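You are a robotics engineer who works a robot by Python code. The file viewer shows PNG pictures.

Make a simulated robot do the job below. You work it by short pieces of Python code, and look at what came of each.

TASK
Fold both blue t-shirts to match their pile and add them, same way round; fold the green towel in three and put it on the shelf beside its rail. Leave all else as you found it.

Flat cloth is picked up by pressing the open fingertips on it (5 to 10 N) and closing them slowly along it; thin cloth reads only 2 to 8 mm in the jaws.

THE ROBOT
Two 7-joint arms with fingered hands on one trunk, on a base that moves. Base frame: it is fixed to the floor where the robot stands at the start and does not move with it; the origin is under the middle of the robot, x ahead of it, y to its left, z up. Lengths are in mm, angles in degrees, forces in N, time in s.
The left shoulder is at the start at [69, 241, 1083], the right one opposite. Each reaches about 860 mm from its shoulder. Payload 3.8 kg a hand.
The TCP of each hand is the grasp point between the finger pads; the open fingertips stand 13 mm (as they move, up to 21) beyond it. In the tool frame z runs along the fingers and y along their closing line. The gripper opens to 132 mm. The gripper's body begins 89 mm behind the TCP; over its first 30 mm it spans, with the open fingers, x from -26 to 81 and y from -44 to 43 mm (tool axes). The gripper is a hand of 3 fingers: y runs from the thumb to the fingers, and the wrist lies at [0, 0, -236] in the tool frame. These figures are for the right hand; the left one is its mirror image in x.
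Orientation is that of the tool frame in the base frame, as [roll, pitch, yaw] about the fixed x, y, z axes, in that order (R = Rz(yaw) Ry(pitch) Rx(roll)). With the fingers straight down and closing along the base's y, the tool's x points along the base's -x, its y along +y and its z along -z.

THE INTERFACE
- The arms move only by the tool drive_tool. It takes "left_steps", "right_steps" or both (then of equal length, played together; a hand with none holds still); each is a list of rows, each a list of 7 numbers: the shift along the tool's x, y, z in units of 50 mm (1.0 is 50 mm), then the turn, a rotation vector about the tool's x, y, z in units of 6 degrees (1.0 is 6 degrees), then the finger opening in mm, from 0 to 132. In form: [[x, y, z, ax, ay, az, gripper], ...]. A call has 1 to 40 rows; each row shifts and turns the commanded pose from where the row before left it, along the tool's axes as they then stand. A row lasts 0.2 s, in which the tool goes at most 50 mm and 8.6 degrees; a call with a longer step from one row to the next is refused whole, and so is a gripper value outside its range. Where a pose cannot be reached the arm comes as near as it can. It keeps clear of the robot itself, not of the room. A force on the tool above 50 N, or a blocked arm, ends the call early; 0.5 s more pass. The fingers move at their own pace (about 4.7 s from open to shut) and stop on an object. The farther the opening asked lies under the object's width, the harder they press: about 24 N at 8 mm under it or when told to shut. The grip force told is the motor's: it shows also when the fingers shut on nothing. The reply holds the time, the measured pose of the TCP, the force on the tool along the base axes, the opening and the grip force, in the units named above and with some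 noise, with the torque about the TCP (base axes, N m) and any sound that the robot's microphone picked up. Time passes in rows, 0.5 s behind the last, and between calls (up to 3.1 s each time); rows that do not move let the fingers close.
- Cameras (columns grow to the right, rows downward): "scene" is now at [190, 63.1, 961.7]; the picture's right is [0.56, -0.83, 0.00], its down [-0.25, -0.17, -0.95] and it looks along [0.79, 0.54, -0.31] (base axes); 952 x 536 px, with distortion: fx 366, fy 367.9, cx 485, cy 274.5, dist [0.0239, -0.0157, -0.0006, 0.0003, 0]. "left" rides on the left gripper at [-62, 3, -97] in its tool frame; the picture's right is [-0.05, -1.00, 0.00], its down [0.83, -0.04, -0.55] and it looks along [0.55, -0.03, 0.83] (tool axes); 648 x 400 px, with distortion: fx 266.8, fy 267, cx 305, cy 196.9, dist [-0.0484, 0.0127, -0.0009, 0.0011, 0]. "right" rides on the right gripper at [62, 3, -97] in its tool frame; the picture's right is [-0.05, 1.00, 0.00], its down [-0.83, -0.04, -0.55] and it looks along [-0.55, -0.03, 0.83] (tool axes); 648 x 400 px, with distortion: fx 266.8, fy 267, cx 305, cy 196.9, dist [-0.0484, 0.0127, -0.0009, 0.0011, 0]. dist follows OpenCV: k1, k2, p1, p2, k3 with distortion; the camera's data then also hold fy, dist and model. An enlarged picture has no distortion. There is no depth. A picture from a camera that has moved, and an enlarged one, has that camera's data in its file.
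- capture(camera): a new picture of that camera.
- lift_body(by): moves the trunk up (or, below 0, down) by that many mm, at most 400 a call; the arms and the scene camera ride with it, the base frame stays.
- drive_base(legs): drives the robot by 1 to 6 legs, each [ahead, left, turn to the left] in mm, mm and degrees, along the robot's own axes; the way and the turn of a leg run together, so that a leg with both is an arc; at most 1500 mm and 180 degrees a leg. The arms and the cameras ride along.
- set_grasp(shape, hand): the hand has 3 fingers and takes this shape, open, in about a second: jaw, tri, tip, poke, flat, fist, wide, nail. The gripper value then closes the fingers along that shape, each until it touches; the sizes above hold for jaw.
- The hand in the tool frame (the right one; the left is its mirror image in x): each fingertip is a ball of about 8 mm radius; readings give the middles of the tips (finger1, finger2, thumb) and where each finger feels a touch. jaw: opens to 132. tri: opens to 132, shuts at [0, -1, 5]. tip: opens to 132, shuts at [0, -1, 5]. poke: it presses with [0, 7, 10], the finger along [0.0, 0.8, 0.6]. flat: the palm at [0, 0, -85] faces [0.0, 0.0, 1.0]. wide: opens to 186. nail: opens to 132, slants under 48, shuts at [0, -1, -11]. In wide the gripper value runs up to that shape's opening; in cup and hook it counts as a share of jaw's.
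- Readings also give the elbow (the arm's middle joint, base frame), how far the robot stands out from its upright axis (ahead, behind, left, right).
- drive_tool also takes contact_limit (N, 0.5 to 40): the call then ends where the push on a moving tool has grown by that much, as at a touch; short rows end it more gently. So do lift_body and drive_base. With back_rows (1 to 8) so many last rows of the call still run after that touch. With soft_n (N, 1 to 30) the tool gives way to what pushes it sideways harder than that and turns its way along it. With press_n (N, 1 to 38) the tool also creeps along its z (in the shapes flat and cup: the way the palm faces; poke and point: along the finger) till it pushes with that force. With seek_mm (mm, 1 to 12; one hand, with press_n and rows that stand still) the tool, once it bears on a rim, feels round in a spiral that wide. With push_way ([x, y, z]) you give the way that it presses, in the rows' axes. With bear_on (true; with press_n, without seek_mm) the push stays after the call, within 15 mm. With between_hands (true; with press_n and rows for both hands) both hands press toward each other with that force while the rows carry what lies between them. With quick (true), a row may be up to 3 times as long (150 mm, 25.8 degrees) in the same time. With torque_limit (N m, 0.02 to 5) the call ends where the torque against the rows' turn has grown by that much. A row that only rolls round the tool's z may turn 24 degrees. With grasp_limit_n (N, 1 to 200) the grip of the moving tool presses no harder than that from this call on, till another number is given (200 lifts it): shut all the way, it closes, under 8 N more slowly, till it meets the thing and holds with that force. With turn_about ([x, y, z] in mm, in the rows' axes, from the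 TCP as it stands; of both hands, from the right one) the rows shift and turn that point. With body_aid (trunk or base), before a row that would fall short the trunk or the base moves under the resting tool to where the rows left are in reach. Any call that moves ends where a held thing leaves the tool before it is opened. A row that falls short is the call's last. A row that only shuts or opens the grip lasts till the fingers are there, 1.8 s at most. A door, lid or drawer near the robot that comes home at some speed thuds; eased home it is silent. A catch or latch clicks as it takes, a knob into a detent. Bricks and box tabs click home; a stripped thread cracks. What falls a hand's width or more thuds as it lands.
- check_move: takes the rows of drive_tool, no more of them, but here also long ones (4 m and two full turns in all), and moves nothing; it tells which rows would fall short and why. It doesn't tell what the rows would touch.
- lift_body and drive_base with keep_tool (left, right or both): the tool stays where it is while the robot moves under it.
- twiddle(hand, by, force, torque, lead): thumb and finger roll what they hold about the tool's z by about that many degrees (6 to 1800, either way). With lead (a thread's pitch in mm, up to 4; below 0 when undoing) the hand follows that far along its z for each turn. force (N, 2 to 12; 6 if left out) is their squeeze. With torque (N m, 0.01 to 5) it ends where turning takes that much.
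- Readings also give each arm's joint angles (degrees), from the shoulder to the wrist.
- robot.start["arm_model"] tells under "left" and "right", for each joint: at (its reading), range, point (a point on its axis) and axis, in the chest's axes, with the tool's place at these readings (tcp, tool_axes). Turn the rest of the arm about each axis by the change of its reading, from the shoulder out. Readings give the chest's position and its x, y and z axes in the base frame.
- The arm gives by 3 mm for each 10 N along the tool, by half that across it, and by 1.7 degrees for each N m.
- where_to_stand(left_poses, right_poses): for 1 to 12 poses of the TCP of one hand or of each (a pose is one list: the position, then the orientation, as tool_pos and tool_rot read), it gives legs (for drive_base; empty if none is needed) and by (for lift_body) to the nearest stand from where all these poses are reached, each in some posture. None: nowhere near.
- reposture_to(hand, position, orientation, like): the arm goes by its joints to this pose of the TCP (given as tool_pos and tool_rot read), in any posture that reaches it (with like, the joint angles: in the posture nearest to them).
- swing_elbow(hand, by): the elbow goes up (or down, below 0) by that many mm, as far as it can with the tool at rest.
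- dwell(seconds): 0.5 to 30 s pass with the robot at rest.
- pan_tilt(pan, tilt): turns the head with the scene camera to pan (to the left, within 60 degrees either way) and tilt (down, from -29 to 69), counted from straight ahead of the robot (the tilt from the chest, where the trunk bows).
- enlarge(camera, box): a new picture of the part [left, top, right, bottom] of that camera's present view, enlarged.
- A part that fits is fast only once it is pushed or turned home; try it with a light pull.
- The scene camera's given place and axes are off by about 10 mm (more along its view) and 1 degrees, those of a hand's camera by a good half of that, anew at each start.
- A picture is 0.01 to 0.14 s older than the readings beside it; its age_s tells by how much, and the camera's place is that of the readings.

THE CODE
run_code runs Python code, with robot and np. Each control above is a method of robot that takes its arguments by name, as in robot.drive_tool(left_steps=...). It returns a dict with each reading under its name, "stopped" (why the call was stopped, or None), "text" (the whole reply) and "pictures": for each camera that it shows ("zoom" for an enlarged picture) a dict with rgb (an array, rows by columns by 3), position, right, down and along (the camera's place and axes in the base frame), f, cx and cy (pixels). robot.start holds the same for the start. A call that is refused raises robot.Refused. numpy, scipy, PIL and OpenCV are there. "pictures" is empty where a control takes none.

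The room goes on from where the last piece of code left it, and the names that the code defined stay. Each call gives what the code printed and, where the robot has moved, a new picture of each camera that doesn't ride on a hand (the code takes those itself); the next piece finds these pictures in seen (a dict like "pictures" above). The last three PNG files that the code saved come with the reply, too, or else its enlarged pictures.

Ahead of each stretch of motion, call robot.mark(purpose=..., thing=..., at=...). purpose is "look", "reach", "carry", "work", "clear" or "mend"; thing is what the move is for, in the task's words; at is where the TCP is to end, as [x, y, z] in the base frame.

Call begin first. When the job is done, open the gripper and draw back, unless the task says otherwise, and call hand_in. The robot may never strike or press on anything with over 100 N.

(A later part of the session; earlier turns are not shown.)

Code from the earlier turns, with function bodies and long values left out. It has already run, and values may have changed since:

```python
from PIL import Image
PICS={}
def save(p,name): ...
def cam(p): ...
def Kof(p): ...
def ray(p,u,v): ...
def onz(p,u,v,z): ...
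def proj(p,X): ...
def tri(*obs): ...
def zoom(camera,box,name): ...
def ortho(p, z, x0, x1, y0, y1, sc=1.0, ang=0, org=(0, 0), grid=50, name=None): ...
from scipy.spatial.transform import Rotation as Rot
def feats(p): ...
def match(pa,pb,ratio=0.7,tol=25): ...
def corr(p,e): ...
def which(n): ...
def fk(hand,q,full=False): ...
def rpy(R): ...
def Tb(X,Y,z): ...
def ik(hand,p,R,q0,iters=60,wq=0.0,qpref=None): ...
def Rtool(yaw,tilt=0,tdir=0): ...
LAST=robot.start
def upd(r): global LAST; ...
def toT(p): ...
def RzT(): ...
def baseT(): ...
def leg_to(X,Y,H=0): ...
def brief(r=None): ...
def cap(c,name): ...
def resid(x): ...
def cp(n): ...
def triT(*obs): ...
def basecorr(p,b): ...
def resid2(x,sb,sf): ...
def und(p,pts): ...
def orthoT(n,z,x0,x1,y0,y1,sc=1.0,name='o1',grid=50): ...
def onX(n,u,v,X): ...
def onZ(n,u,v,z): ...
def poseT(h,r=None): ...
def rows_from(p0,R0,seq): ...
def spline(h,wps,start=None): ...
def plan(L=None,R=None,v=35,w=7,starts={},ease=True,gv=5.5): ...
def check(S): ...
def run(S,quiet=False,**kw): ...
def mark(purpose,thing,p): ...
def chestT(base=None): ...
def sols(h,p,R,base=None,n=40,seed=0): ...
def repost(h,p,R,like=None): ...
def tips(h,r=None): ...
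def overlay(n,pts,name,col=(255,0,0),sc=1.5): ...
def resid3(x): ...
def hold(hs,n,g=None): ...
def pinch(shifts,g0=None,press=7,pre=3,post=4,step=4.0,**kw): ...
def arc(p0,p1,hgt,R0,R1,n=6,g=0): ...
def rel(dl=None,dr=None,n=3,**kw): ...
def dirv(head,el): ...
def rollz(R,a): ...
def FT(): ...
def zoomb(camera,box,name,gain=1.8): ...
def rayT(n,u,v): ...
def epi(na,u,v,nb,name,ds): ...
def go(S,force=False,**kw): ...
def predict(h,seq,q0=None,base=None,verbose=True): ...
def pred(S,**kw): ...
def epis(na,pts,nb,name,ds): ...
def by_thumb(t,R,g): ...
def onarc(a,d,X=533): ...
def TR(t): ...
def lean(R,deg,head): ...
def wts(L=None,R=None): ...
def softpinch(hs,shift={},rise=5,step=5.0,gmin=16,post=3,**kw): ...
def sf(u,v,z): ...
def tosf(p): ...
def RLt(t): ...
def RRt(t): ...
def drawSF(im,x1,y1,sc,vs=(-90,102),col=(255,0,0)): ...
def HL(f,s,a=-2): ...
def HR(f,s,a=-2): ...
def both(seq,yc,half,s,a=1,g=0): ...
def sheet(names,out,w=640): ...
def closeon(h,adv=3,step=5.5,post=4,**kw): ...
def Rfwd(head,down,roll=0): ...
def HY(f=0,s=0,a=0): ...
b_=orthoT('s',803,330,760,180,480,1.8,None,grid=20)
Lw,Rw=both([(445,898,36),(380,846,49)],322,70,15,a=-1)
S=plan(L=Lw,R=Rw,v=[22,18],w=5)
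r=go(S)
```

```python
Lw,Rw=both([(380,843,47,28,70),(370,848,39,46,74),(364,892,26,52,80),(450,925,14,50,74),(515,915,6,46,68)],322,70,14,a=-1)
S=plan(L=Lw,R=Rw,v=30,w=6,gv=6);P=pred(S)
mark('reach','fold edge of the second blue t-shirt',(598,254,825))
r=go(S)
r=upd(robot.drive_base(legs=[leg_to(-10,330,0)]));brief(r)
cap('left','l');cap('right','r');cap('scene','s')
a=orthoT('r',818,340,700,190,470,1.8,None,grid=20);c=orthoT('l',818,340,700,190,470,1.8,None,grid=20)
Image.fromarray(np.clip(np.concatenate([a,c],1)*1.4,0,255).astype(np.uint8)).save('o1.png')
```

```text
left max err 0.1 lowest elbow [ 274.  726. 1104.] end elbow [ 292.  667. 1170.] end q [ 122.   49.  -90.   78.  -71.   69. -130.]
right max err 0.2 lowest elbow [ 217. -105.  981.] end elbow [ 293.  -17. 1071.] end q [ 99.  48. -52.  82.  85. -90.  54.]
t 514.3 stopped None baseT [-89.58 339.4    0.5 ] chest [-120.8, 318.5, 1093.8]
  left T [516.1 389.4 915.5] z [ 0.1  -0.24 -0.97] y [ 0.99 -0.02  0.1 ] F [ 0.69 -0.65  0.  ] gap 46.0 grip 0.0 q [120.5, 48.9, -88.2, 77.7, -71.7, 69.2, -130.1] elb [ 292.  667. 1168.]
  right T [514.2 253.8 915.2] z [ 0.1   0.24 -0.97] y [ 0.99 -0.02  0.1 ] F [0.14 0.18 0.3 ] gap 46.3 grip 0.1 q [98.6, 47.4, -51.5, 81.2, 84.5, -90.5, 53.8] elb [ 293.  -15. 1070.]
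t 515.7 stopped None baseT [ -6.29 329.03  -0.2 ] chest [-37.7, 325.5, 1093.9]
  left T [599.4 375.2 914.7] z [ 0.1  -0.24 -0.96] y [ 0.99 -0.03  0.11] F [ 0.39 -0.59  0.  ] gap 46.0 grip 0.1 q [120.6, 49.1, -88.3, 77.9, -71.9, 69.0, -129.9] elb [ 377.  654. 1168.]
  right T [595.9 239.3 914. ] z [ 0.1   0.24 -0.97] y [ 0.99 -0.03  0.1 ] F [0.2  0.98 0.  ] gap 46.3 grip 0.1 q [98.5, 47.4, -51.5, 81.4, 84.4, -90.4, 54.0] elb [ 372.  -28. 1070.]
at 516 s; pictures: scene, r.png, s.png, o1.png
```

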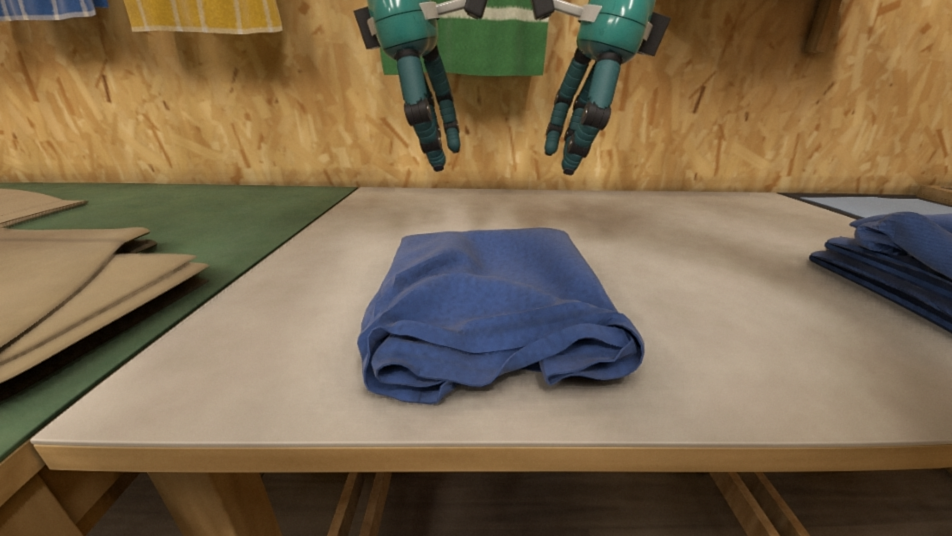

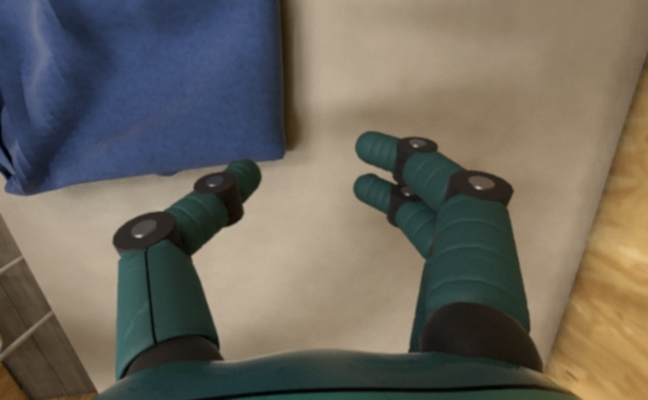

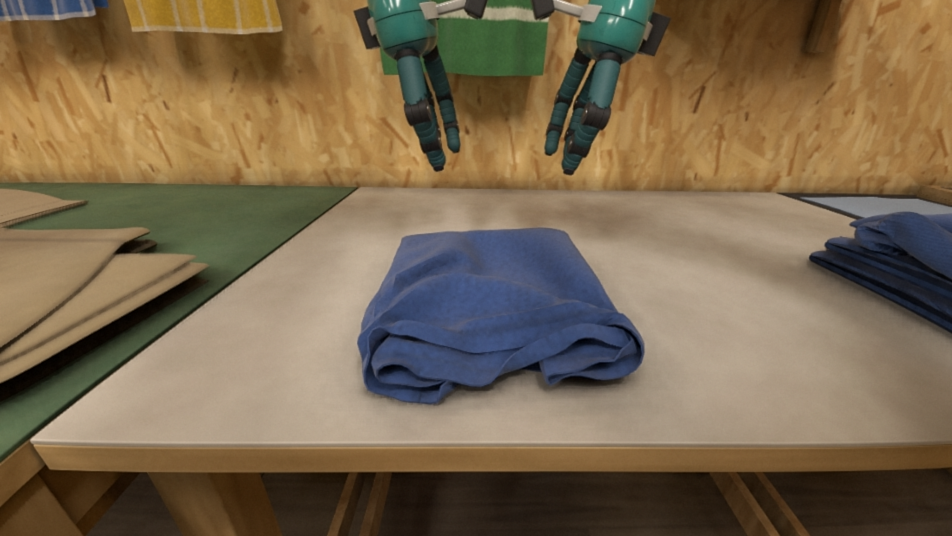

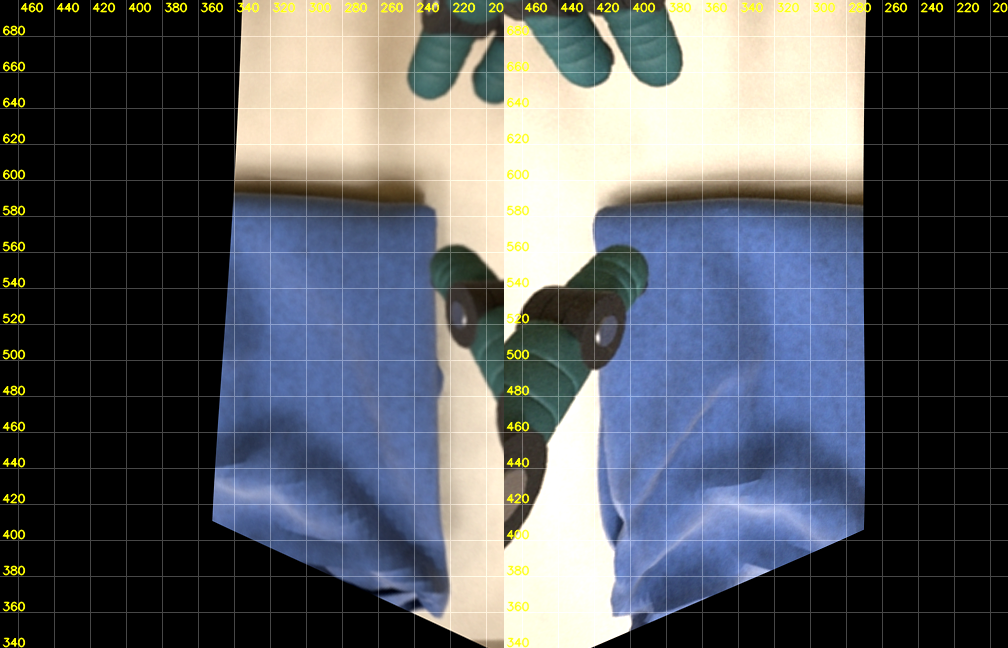

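```python
Lw,Rw=both([(579,862,3,44),(578,823,1,42)],324,66,12,a=0)
S=plan(L=Lw,R=Rw,v=[26,18]);P=pred(S)
r=go(S,quiet=True);print(r['left_force'],r['right_force'])
pl,Rl=poseT('left');pr,Rr=poseT('right')
r=run({'left':[(pl+[0,0,-1.5],Rl,42)]*4,'right':[(pr+[0,0,-1.5],Rr,42)]*4},press_n=1.8);print(tips('left'),tips('right'));cap('left','l');cap('right','r');None
```

```text
left max err 0.3 lowest elbow [ 382.  657. 1127.] end elbow [ 382.  657. 1127.] end q [ 113.   48.  -92.   79.  -74.   65. -128.]
right max err 0.3 lowest elbow [ 372.  -11. 1027.] end elbow [ 372.  -11. 1027.] end q [ 93.  42. -56.  79.  82. -86.  53.]
[0.3, -0.7, 0.9] [0.1, 0.4, 1.1]
t 518.2 stopped None baseT [ -5.88 329.05  -0.2 ] chest [-38.3, 325.5, 1093.9]
  left T [577.1 390.1 821.8] z [ 0.02 -0.21 -0.98] y [ 1.   -0.    0.02] F [ 0.33 -0.37  1.6 ] gap 42.4 grip 0.1 q [112.5, 47.6, -90.8, 79.2, -75.0, 65.0, -127.8] elb [ 382.  660. 1123.]
  right T [577.7 258.1 822.4] z [ 0.02  0.21 -0.98] y [ 1.   -0.    0.02] F [-0.2   0.55  1.7 ] gap 42.9 grip 0.1 q [92.2, 41.8, -55.1, 78.6, 80.9, -86.9, 52.9] elb [ 371.  -10. 1024.]
[[605.83 377.59 819.88]
 [606.47 401.08 813.99]
 [547.11 389.31 815.84]] [[608.46 271.28 820.59]
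 [607.54 247.65 815.81]
 [547.51 259.29 816.87]]
at 519 s; pictures: scene, l.png, r.png
```

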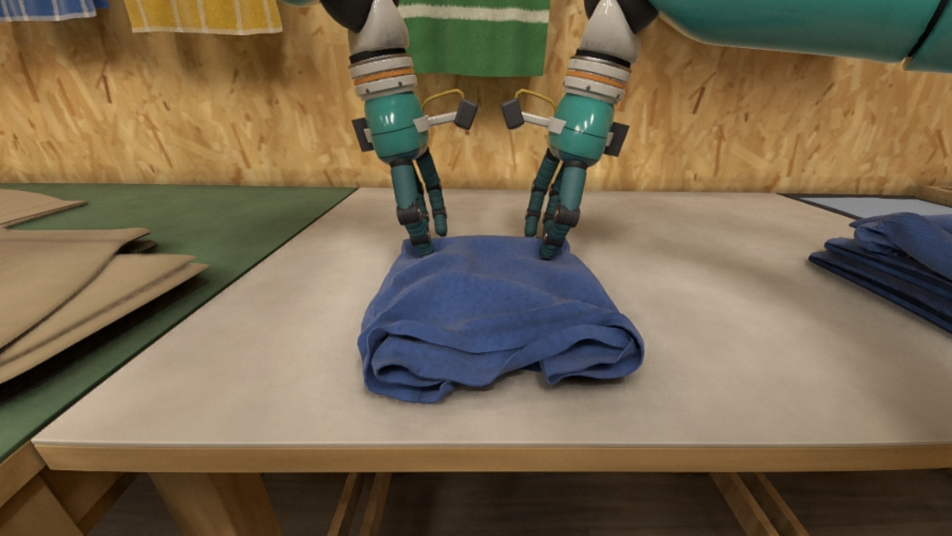

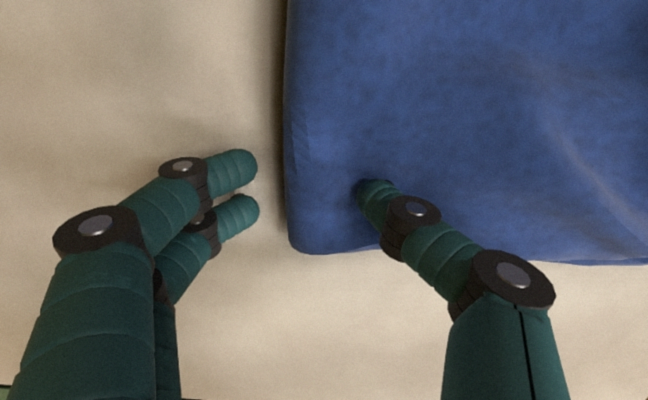

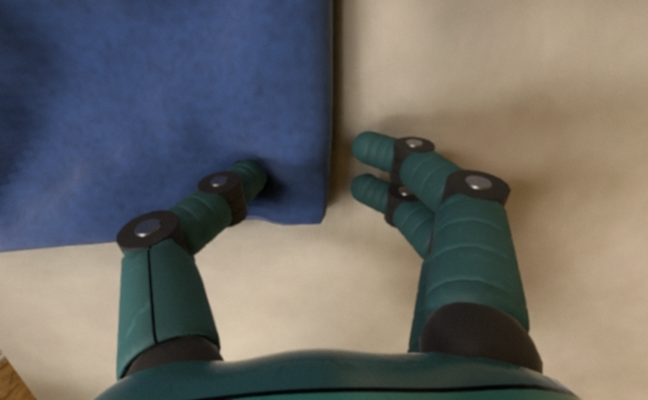

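```python
mark('carry','second blue t-shirt to the pile',(352,-218,900))
r=softpinch(['left','right'],shift={'left':(-20,0,-1),'right':(-20,0,-1)},rise=5,gmin=15);print(LAST['left_fingertips'],LAST['right_fingertips'])
if min(LAST['left_finger_gap'],LAST['right_finger_gap'])>7:
    Lw,Rw=both([(556,900,4),(560,1020,9),(588,1168,20)],325,66,14,a=0)
    S=plan(L=Lw,R=Rw,v=26);P=pred(S);r=go(S)
cap('left','l');cap('right','r');None
```

```text
t 521.2 stopped None baseT [ -5.88 329.05  -0.2 ] chest [-38.1, 325.6, 1093.8]
  left T [565.4 389.5 825.5] z [ 0.02 -0.21 -0.98] y [ 1.   -0.    0.02] F [ 0.9  -0.59  0.6 ] gap 10.4 grip 23.7 q [112.9, 49.1, -90.9, 83.0, -75.8, 64.6, -125.2] elb [ 379.  666. 1128.]
  right T [565.9 258.  826.4] z [ 0.02  0.21 -0.98] y [ 1.   -0.    0.02] F [0.28 0.86 0.4 ] gap 10.9 grip 24.1 q [91.5, 43.2, -54.6, 82.5, 80.9, -87.4, 55.4] elb [ 369.  -17. 1024.]
[[-11.9, 10.4, 4.2], [12.0, 10.6, 3.9], [-0.4, -7.0, 1.7]] [[12.0, 9.6, 3.9], [-11.5, 10.8, 3.6], [0.7, -10.2, 2.0]]
left max err 0.2 lowest elbow [ 376.  672. 1135.] end elbow [ 329.  663. 1278.] end q [ 142.   55.  -80.   75.  -71.   85. -128.]
right max err 0.2 lowest elbow [ 368.  -22. 1028.] end elbow [ 370.    9. 1202.] end q [ 123.   47.  -45.   75.   86. -105.   54.]
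t 525.1 stopped None baseT [ -5.88 329.05  -0.2 ] chest [-37.8, 325.7, 1093.6]
  left T [ 588.7  389.6 1168. ] z [ 0.33 -0.24 -0.91] y [ 0.94 -0.    0.34] F [ 0.69 -0.65 -0.7 ] gap 9.1 grip 24.0 q [141.8, 54.8, -80.7, 74.6, -70.4, 85.4, -128.4] elb [ 330.  660. 1278.]
  right T [ 588.3  259.9 1167.7] z [ 0.33  0.24 -0.91] y [0.94 0.   0.34] F [ 0.12  1.61 -0.5 ] gap 9.4 grip 23.4 q [125.1, 48.0, -48.4, 74.4, 88.6, -102.7, 54.1] elb [ 367.    7. 1210.]
at 526 s; pictures: scene, l.png, r.png
```

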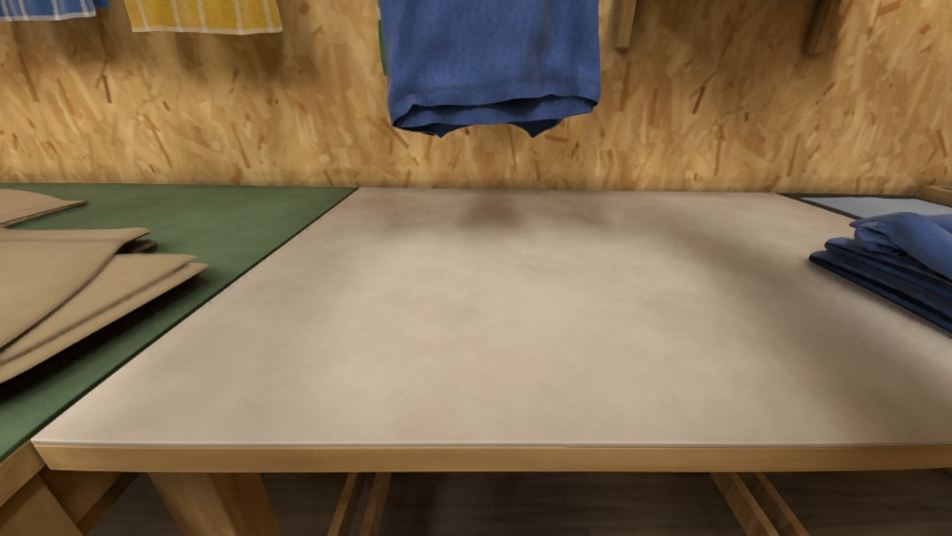

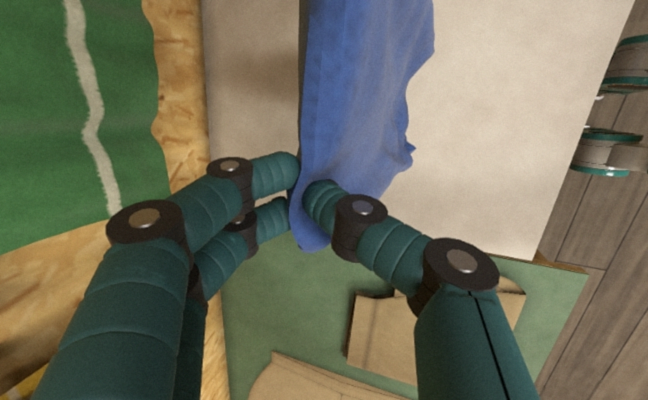

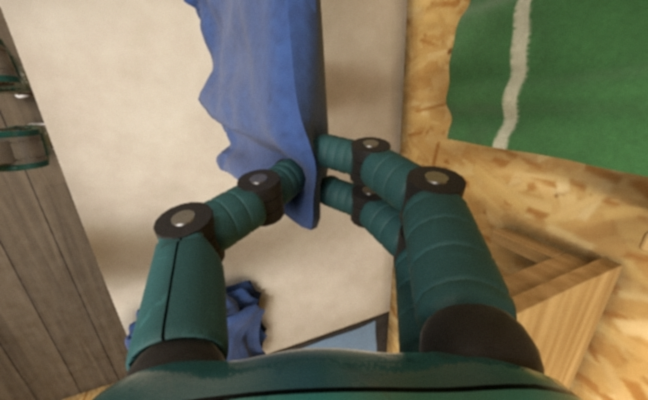

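```python
r=upd(robot.drive_base(legs=[leg_to(-115,-152,0)]));brief(r)
cap('scene','s');cap('left','l');cap('right','r')
X0=poseT('left')[0][0]
print(onX('s',441,138,X0+12),onX('s',532,137,X0+12),onX('s',392,122,X0-25),onX('s',598,103,X0-25))
a=orthoT('r',870,300,620,-290,10,1.8,None,grid=20);c=orthoT('l',870,300,620,-290,10,1.8,None,grid=20)
Image.fromarray(np.clip(np.concatenate([a,c],1)*1.3,0,255).astype(np.uint8)).save('o1.png')
```

```text
t 531.0 stopped None baseT [-115.9  -160.46    0.8 ] chest [-45.4, -171.9, 1093.6]
  left T [ 482.2  -86.3 1167.3] z [ 0.33 -0.24 -0.91] y [0.94 0.01 0.34] F [ 1.04 -0.92 -0.7 ] gap 9.1 grip 24.2 q [141.7, 55.0, -80.7, 74.8, -70.5, 85.3, -128.4] elb [ 219.  179. 1278.]
  right T [ 484.  -217.4 1167.1] z [ 0.33  0.24 -0.91] y [0.94 0.02 0.34] F [-0.04  1.33 -0.3 ] gap 9.4 grip 24.1 q [125.0, 48.1, -48.4, 74.6, 88.5, -102.7, 54.1] elb [ 266. -475. 1209.]
[494. -99. 931.] [ 494. -198.  934.] [457. -56. 948.] [ 457. -254.  968.]
at 532 s; pictures: scene, l.png, r.png, o1.png
```

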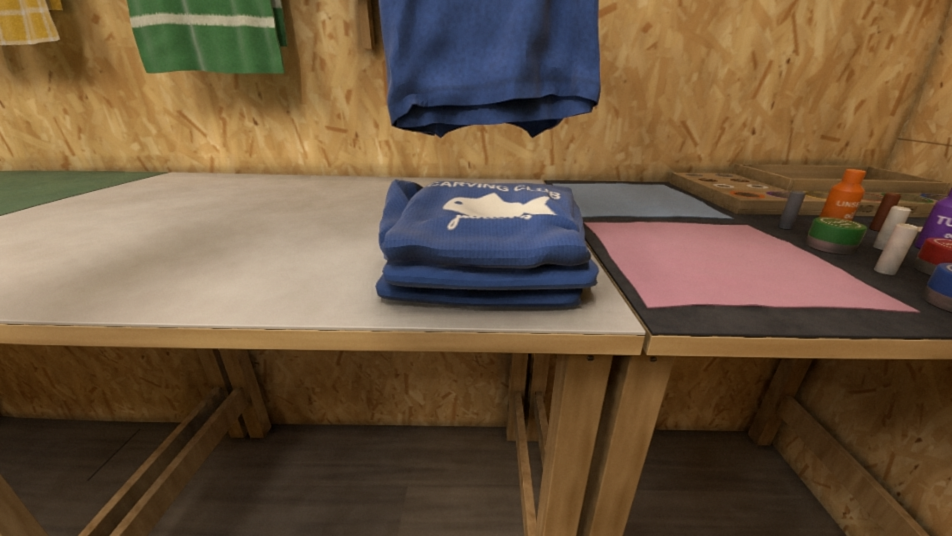

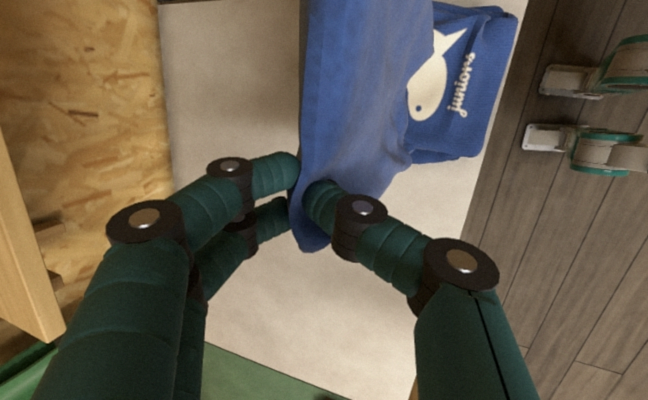

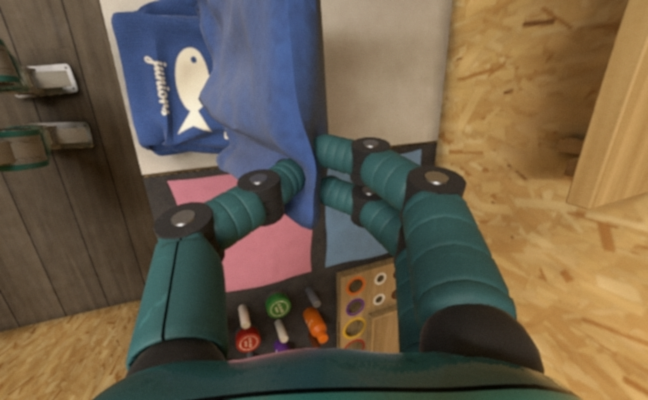

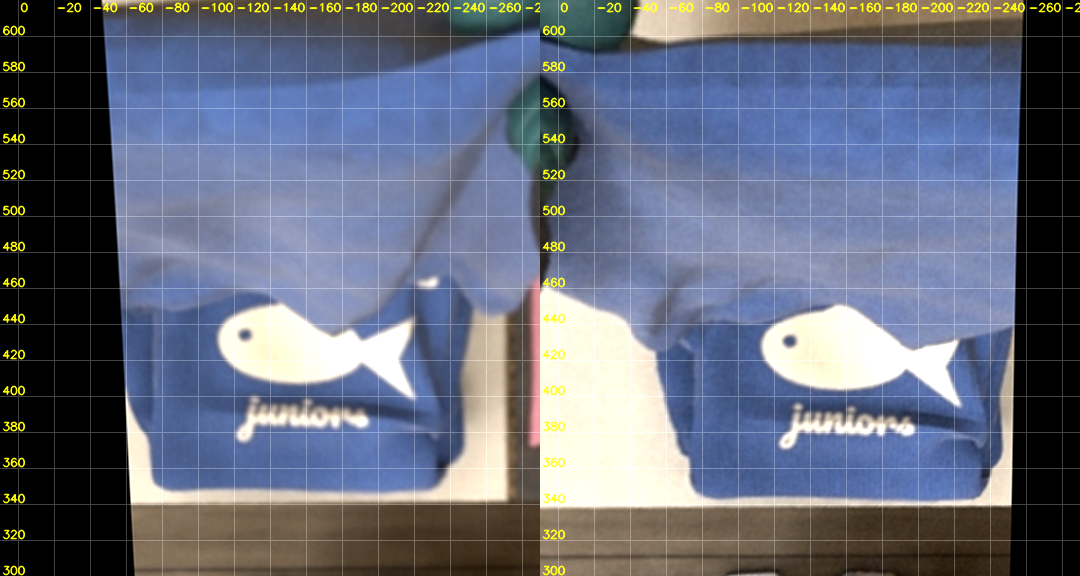

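```python
print(triT(('l',418,108),('r',190,58),('s',458,201)))
Lw,Rw=both([(580,1142,28),(578,1088,29),(520,1037,34),(448,979,41),(394,930,46),(355,897,50)],-153,65,14,a=0)
S=plan(L=Lw,R=Rw,v=[24,16,20,20,18,14],w=5);P=pred(S)
mark('carry','second blue t-shirt onto the pile',Rw[-1][0])
r=go(S);cap('left','l');cap('right','r');None
```

```text
(array([ 431., -125.,  879.]), [3.2, 0.4, 3.5])
left max err 0.6 lowest elbow [ 231.  249. 1165.] end elbow [ 212.   87. 1317.] end q [ 156.   38. -143.  143. -163.   60.  -17.]
right max err 0.3 lowest elbow [ 159. -502.  850.] end elbow [ 159. -502.  850.] end q [  56.   31.  -33.  143.   12. -105.   58.]
t 537.5 stopped None baseT [-116.04 -160.63    0.8 ] chest [-46.2, -172.4, 1094.2]
  left T [354.6 -88.1 897. ] z [ 0.74 -0.24 -0.62] y [ 0.64 -0.    0.77] F [ 0.88 -0.18 -0.5 ] gap 8.1 grip 24.2 q [142.4, 51.0, -128.5, 143.7, -157.9, 66.5, -37.5] elb [ 233.  167. 1262.]
  right T [ 354.  -218.8  896.4] z [ 0.74  0.24 -0.63] y [0.65 0.   0.76] F [ 0.43  1.65 -0.4 ] gap 9.1 grip 23.7 q [70.9, 48.1, -50.1, 143.7, 22.0, -98.3, 81.3] elb [ 209. -557.  947.]
at 538 s; pictures: scene, l.png, r.png
```

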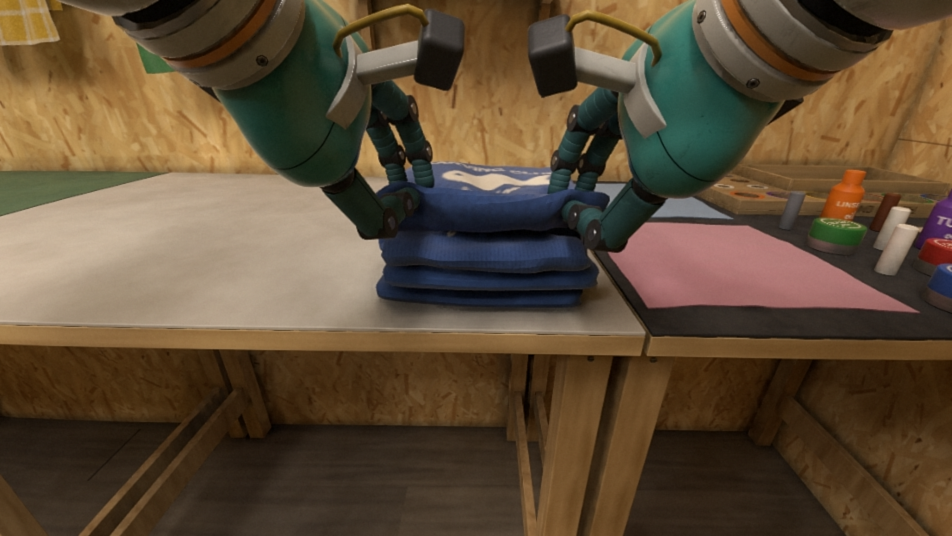

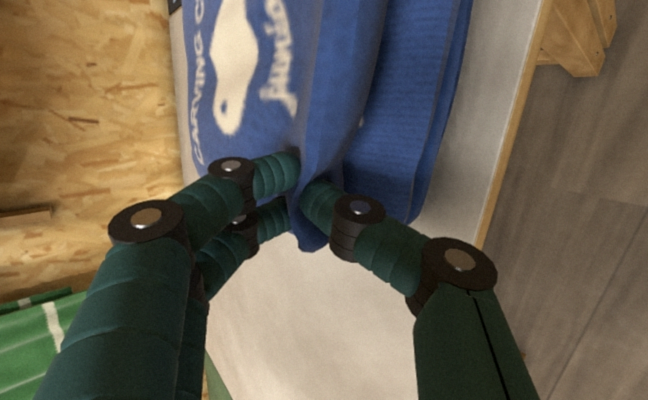

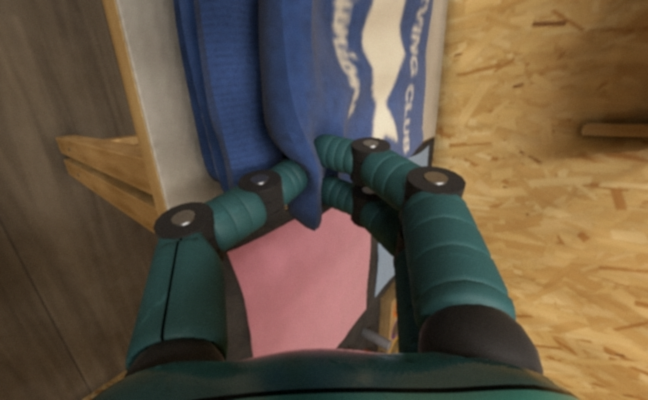

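```python
Lw,Rw=both([(355,893,47,28,65),(346,899,38,46,68),(341,943,25,56,76),(400,1030,18,60,82),(480,1085,16,60,88)],-153,65,14,a=0)
S=plan(L=Lw,R=Rw,v=30,w=6,gv=6);P=pred(S)
mark('clear','second blue t-shirt',Rw[-1][0])
r=go(S);cap('left','l');cap('right','r');cap('scene','s')
a=orthoT('r',895,300,640,-290,10,1.8,None,grid=20);c=orthoT('l',895,300,640,-290,10,1.8,None,grid=20)
Image.fromarray(np.clip(np.concatenate([a,c],1)*1.3,0,255).astype(np.uint8)).save('o1.png');zoomb('scene',[340,130,640,330],'zs',1.7);None
```

```text
left max err 3.5 lowest elbow [ 218.  110. 1306.] end elbow [ 182.  177. 1325.] end q [ 157.   56. -121.   83.  -46.   61. -140.]
right max err 0.3 lowest elbow [ 181. -528.  886.] end elbow [ 284. -477. 1106.] end q [ 105.   42.  -28.   84.   74. -113.   55.]
t 541.8 stopped None baseT [-115.94 -160.65    0.8 ] chest [-45.7, -172.7, 1093.7]
  left T [ 480.   -65.9 1085.1] z [ 0.27 -0.25 -0.93] y [ 0.96 -0.    0.28] F [ 0.21 -0.96 -0.3 ] gap 58.8 grip 0.1 q [145.6, 59.5, -101.3, 83.8, -60.0, 69.8, -132.6] elb [ 204.  201. 1284.]
  right T [ 479.9 -241.2 1086. ] z [ 0.27  0.24 -0.93] y [0.96 0.   0.28] F [ 0.1  1.  -0.2] gap 59.3 grip 0.1 q [111.8, 50.6, -43.0, 84.5, 85.6, -101.8, 57.0] elb [ 271. -507. 1147.]
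at 542 s; pictures: scene, s.png, o1.png, zs.png
```

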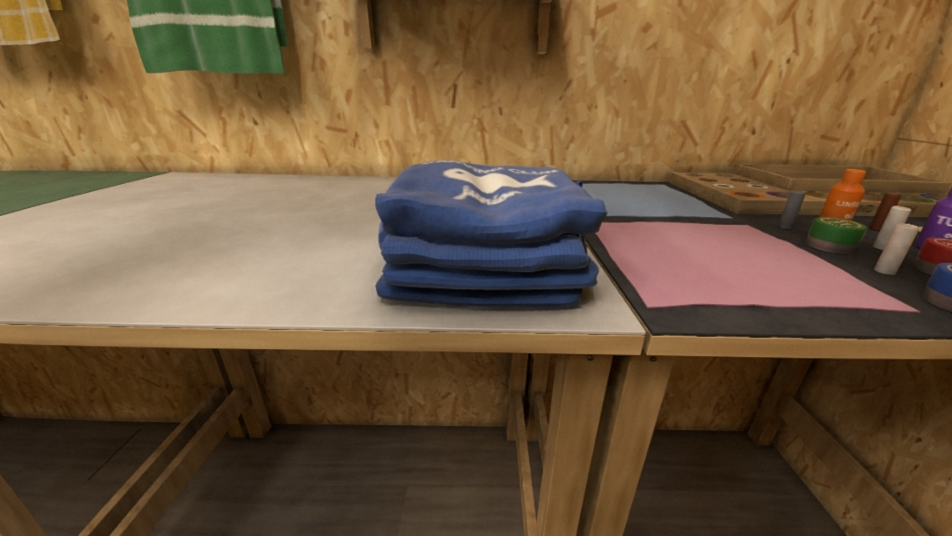

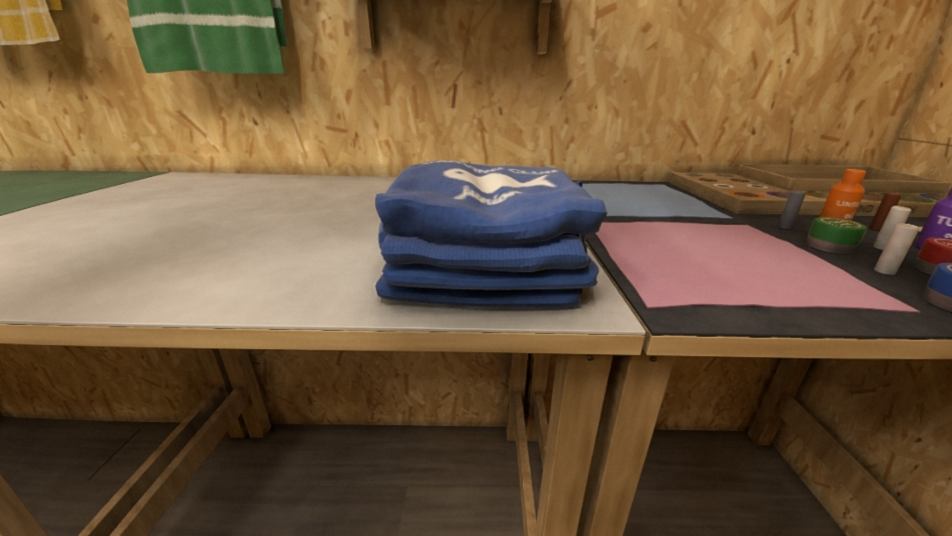

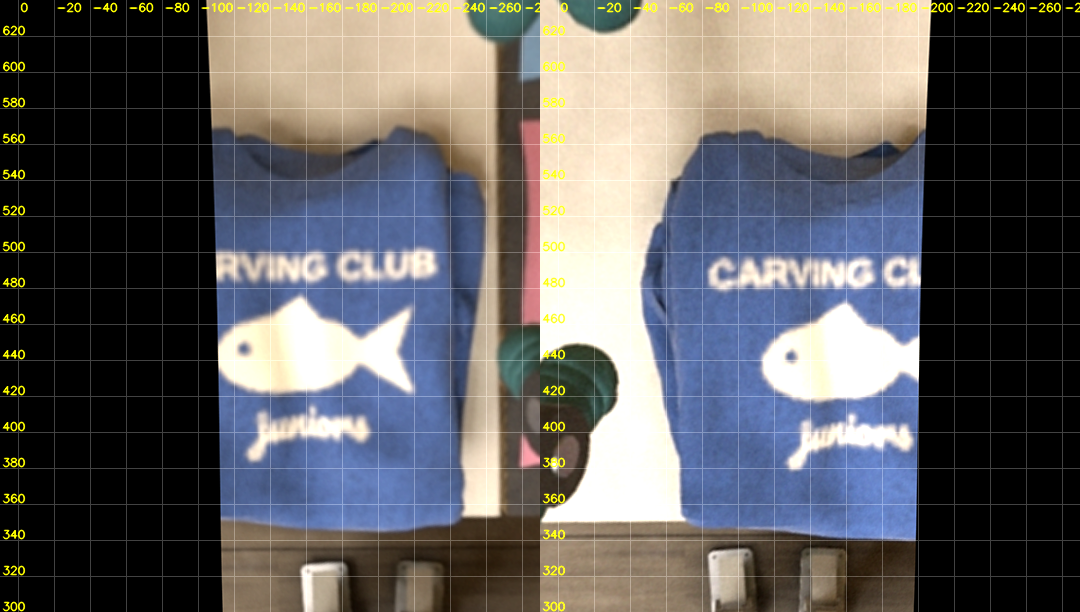

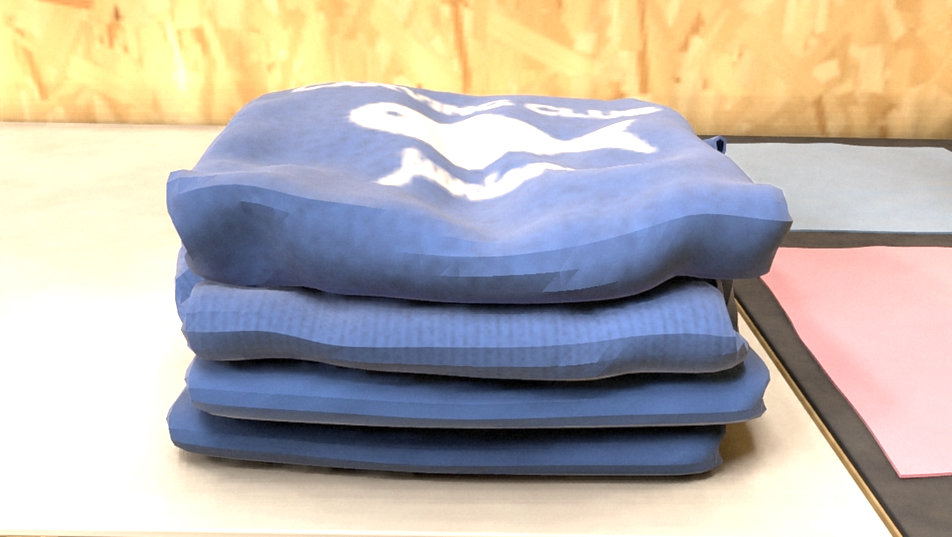

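```python
zoomb('scene',[110,0,310,95],'t1',1.6)
for n in ['s0','s2']:
    Image.fromarray(np.asarray(PICS[n]['rgb']).astype(np.uint8)).save('o_'+n+'.png')
```

```text
at 542 s; pictures: t1.png, o_s0.png, o_s2.png
```

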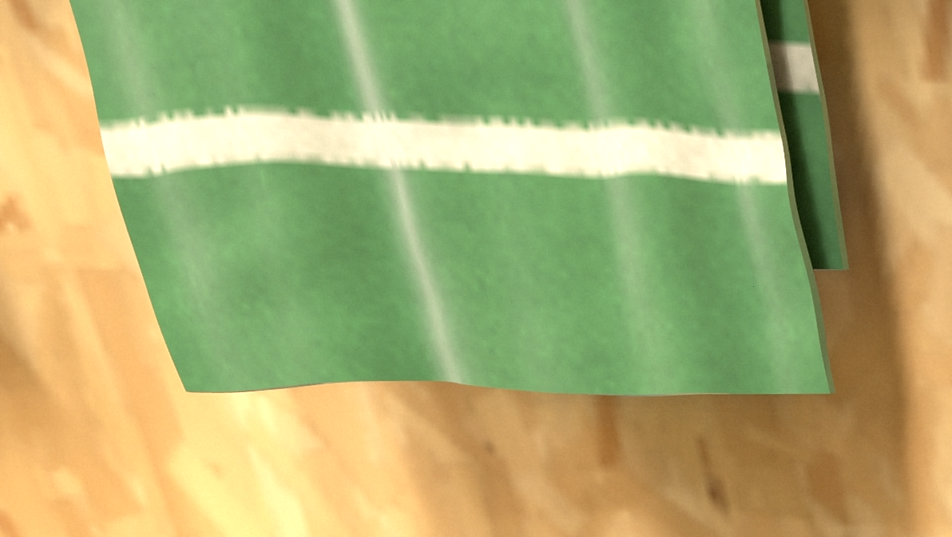

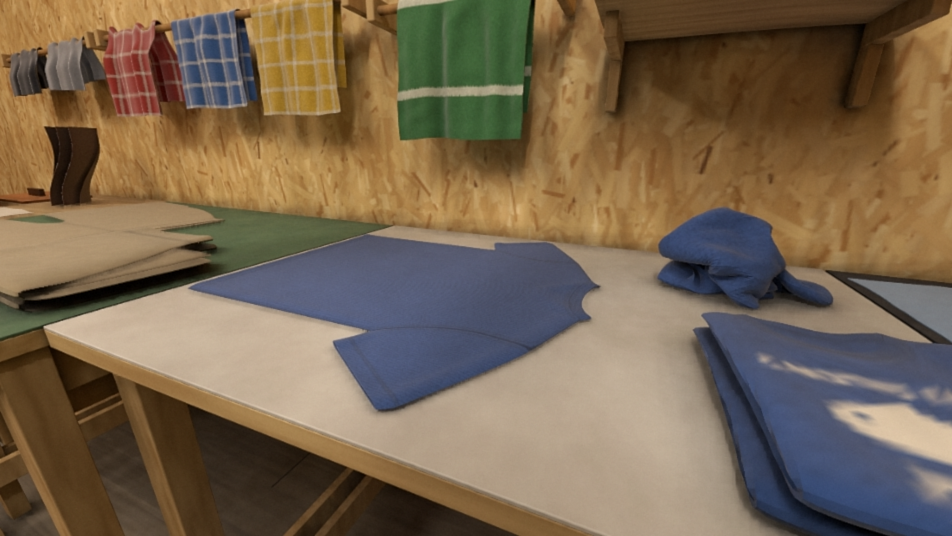

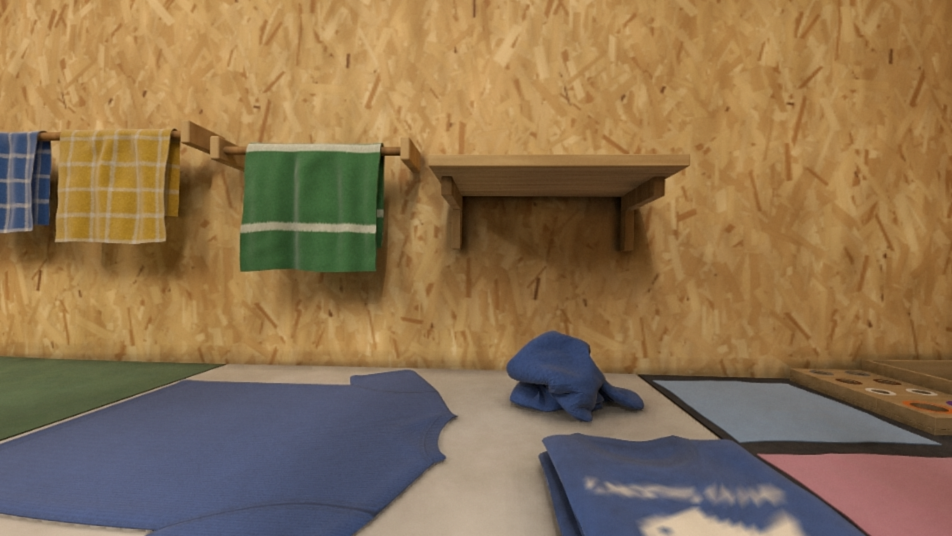

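```python
mark('reach','green towel',(850,245,1012))
r=upd(robot.drive_base(legs=[leg_to(105,330,0)]));brief(r)
cap('scene','s');cap('left','l');cap('right','r');None
```

```text
t 546.9 stopped None baseT [103.78 333.57   0.4 ] chest [70.7, 351.1, 1093.4]
  left T [ 697.9  422.  1085. ] z [ 0.27 -0.25 -0.93] y [ 0.96 -0.01  0.28] F [ 0.69 -0.65 -0.5 ] gap 58.8 grip 0.0 q [145.7, 59.6, -101.4, 84.1, -60.2, 69.7, -132.4] elb [ 423.  690. 1285.]
  right T [ 696.8  246.3 1086. ] z [ 0.27  0.24 -0.93] y [ 0.96 -0.    0.28] F [0.08 0.9  0.  ] gap 59.3 grip 0.1 q [111.7, 50.7, -43.0, 84.8, 85.5, -101.8, 57.2] elb [ 487.  -19. 1147.]
at 547 s; pictures: scene, s.png, l.png, r.png
```

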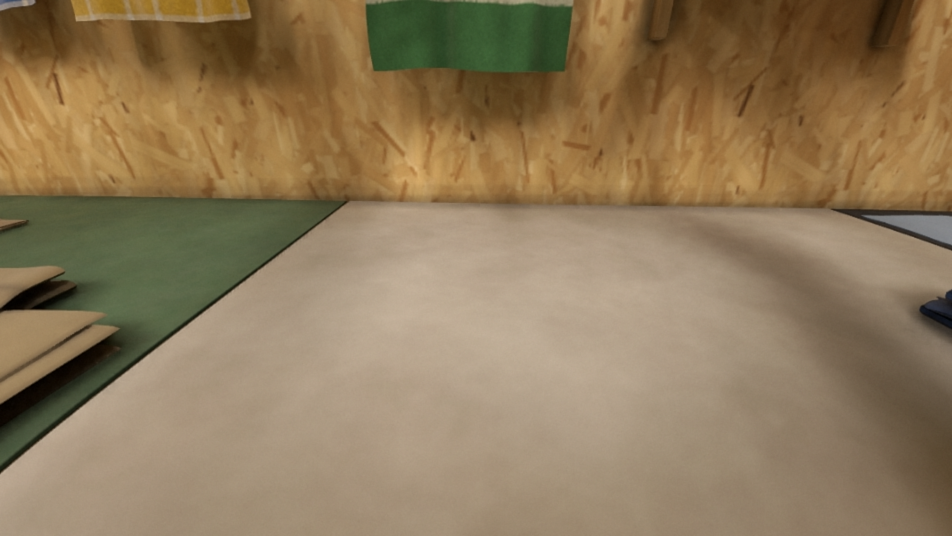

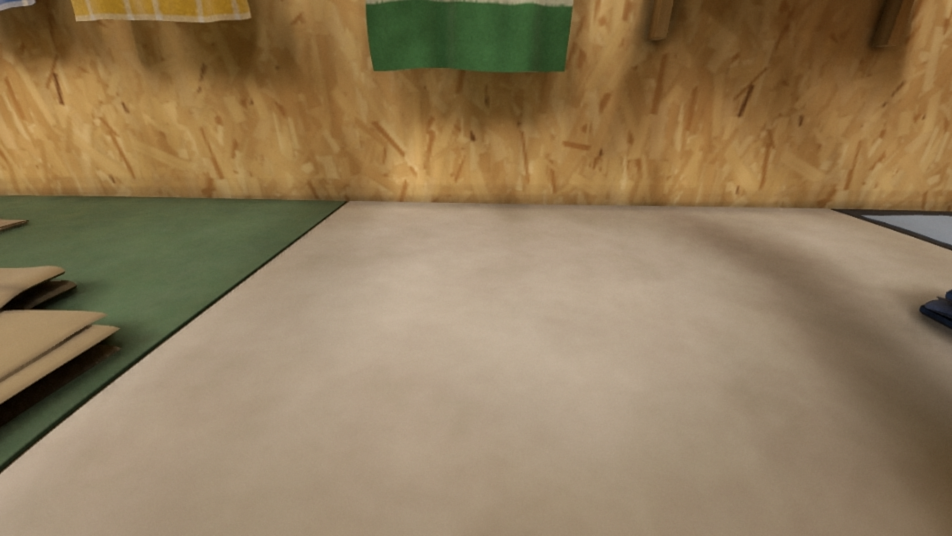

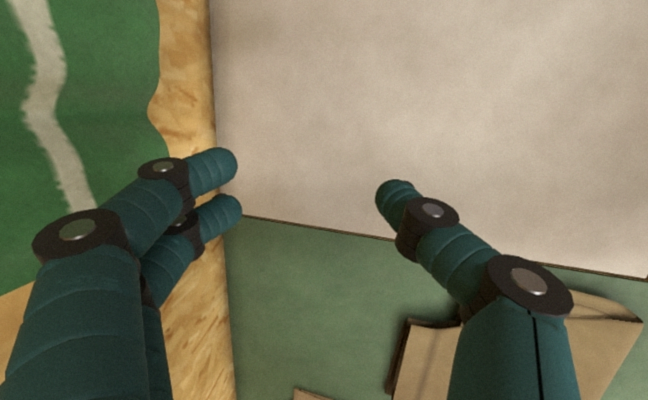

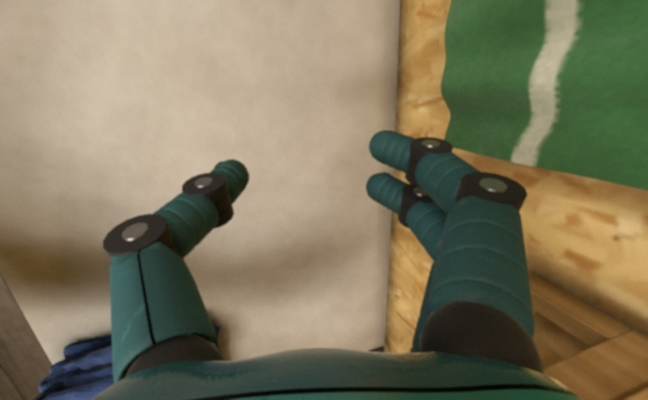

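```python
print('R corner',triT(('s',565,71),('t1',833,393)),triT(('s',565,71),('r',445,148)))
print('L corner',triT(('s',374,71),('t1',187,391)))
print('back R',onX('t1',847,268,880),onX('t1',847,268,865))
print('yellow',onX('s',249,19,810),onX('s',249,19,845))
def yawed(R,a): return Rot.from_euler('z',a,degrees=True).as_matrix()@R
for f,s,ya in [(125,50,0),(140,55,0),(160,70,-25),(170,75,-35),(150,60,-15)]:
    Rr=yawed(HR(f,s,0),ya);Rl=yawed(HL(f,s,0),-ya)
    Lw=[((740,500,1020),HL(70,30,0),56),((790,520,990),Rl,52),((850,478,1012),Rl,52)]
    Rw=[((740,220,1020),HR(70,30,0),56),((790,200,990),Rr,52),((850,245,1012),Rr,52)]
    S=plan(L=Lw,R=Rw,v=30,w=7.5);print('--',f,s,ya,'z',Rr[:,2].round(2),'y',Rr[:,1].round(2),'wrist',(np.array([850,245,1012])-236*Rr[:,2]).round(0),len(S['left']));P=pred(S)
```

```text
R corner (array([ 856.,  234., 1004.]), [0.5, 0.5]) (array([ 853.,  233., 1004.]), [1.9, 1.9])
L corner (array([850., 491., 999.]), [0.0, 0.0])
back R [ 880.  230. 1049.] [ 865.  223. 1048.]
yellow [ 810.  622. 1048.] [ 845.  641. 1053.]
-- 125 50 0 z [0.53 0.77 0.37] y [-0.57 -0.    0.82] wrist [726.  64. 925.] 19
left max err 0.3 lowest elbow [365. 794. 951.] end elbow [438. 724. 973.] end q [  77.   48.  -48.   55. -163.  -47. -152.]
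right max err 0.0 lowest elbow [391. -83. 913.] end elbow [441. -29. 937.] end q [ 73.  40. -33.  59.  -1.  38.  33.]
-- 140 55 0 z [0.37 0.82 0.44] y [-0.77 -0.    0.64] wrist [763.  52. 908.] 21
left max err 0.3 lowest elbow [356. 802. 952.] end elbow [476. 653. 990.] end q [  88.   37.  -55.   23. -163.  -74. -160.]
right max err 0.1 lowest elbow [379. -92. 909.] end elbow [469.  19. 957.] end q [ 81.  33. -31.  36.  -7.  62.  23.]
-- 160 70 -25 z [0.5  0.8  0.32] y [-0.85  0.4   0.34] wrist [731.  56. 936.] 23
left max err 111.1 lowest elbow [340. 814. 952.] end elbow [454. 712. 996.] end q [  83.   47.  -43.   40. -163.  -59. -171.]
right max err 0.0 lowest elbow [374. -80. 893.] end elbow [440. -15. 925.] end q [ 71.  36. -22.  58. -25.  41.   9.]
-- 170 75 -35 z [0.59 0.77 0.25] y [-0.81  0.56  0.17] wrist [711.  64. 952.] 25
left max err 134.4 lowest elbow [330. 820. 952.] end elbow [ 444.  753. 1055.] end q [  91.   59.  -67.   53. -163.  -47. -171.]
right max err 0.0 lowest elbow [366. -88. 892.] end elbow [428. -29. 917.] end q [ 68.  37. -21.  68. -34.  30.   6.]
-- 150 60 -15 z [0.47 0.77 0.43] y [-0.84  0.22  0.5 ] wrist [740.  63. 910.] 22
left max err 75.4 lowest elbow [346. 798. 933.] end elbow [451. 694. 968.] end q [  79.   42.  -38.   40. -163.  -60. -171.]
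right max err 0.0 lowest elbow [375. -58. 876.] end elbow [445.  11. 919.] end q [ 72.  31. -18.  50. -20.  49.  14.]
at 547 s; pictures: none, as the robot has not moved
```

```python
brief()
cap('scene','t0')
```

```text
t 546.9 stopped None baseT [103.78 333.57   0.4 ] chest [70.7, 351.1, 1093.4]
  left T [ 697.9  422.  1085. ] z [ 0.27 -0.25 -0.93] y [ 0.96 -0.01  0.28] F [ 0.69 -0.65 -0.5 ] gap 58.8 grip 0.0 q [145.7, 59.6, -101.4, 84.1, -60.2, 69.7, -132.4] elb [ 423.  690. 1285.]
  right T [ 696.8  246.3 1086. ] z [ 0.27  0.24 -0.93] y [ 0.96 -0.    0.28] F [0.08 0.9  0.  ] gap 59.3 grip 0.1 q [111.7, 50.7, -43.0, 84.8, 85.5, -101.8, 57.2] elb [ 487.  -19. 1147.]
at 547 s; pictures: t0.png
```

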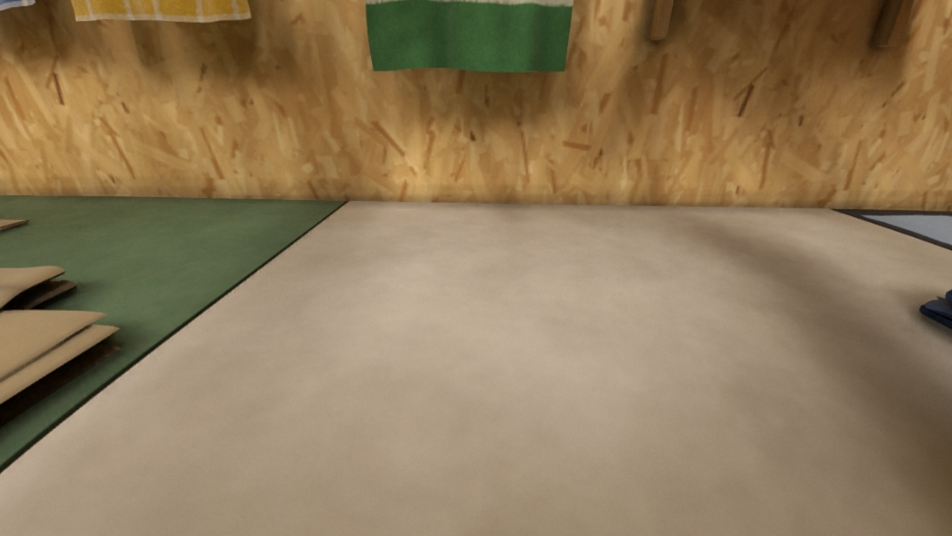

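```python
c,C=chestT(None);print(c,C.round(3))
for h in ('left','right'):
    q=np.array(LAST[h+'_joint angles'],float)
    print(h,[ (C@p+c).round(0).tolist() for p in fk(h,q,True)[2]])
```

```text
[ 138.7  330.2 1093.4] [[ 0.91 -0.01  0.42]
 [ 0.01  1.    0.  ]
 [-0.42 -0.    0.91]]
left [[155.0, 504.0, 1085.0], [180.0, 563.0, 1113.0], [247.0, 608.0, 1164.0], [423.0, 690.0, 1284.0], [503.0, 634.0, 1302.0], [634.0, 480.0, 1305.0], [649.0, 467.0, 1253.0]]
right [[159.0, 156.0, 1085.0], [188.0, 96.0, 1101.0], [275.0, 55.0, 1110.0], [487.0, -18.0, 1147.0], [551.0, 38.0, 1199.0], [632.0, 189.0, 1306.0], [647.0, 202.0, 1255.0]]
at 547 s; pictures: none, as the robot has not moved
```

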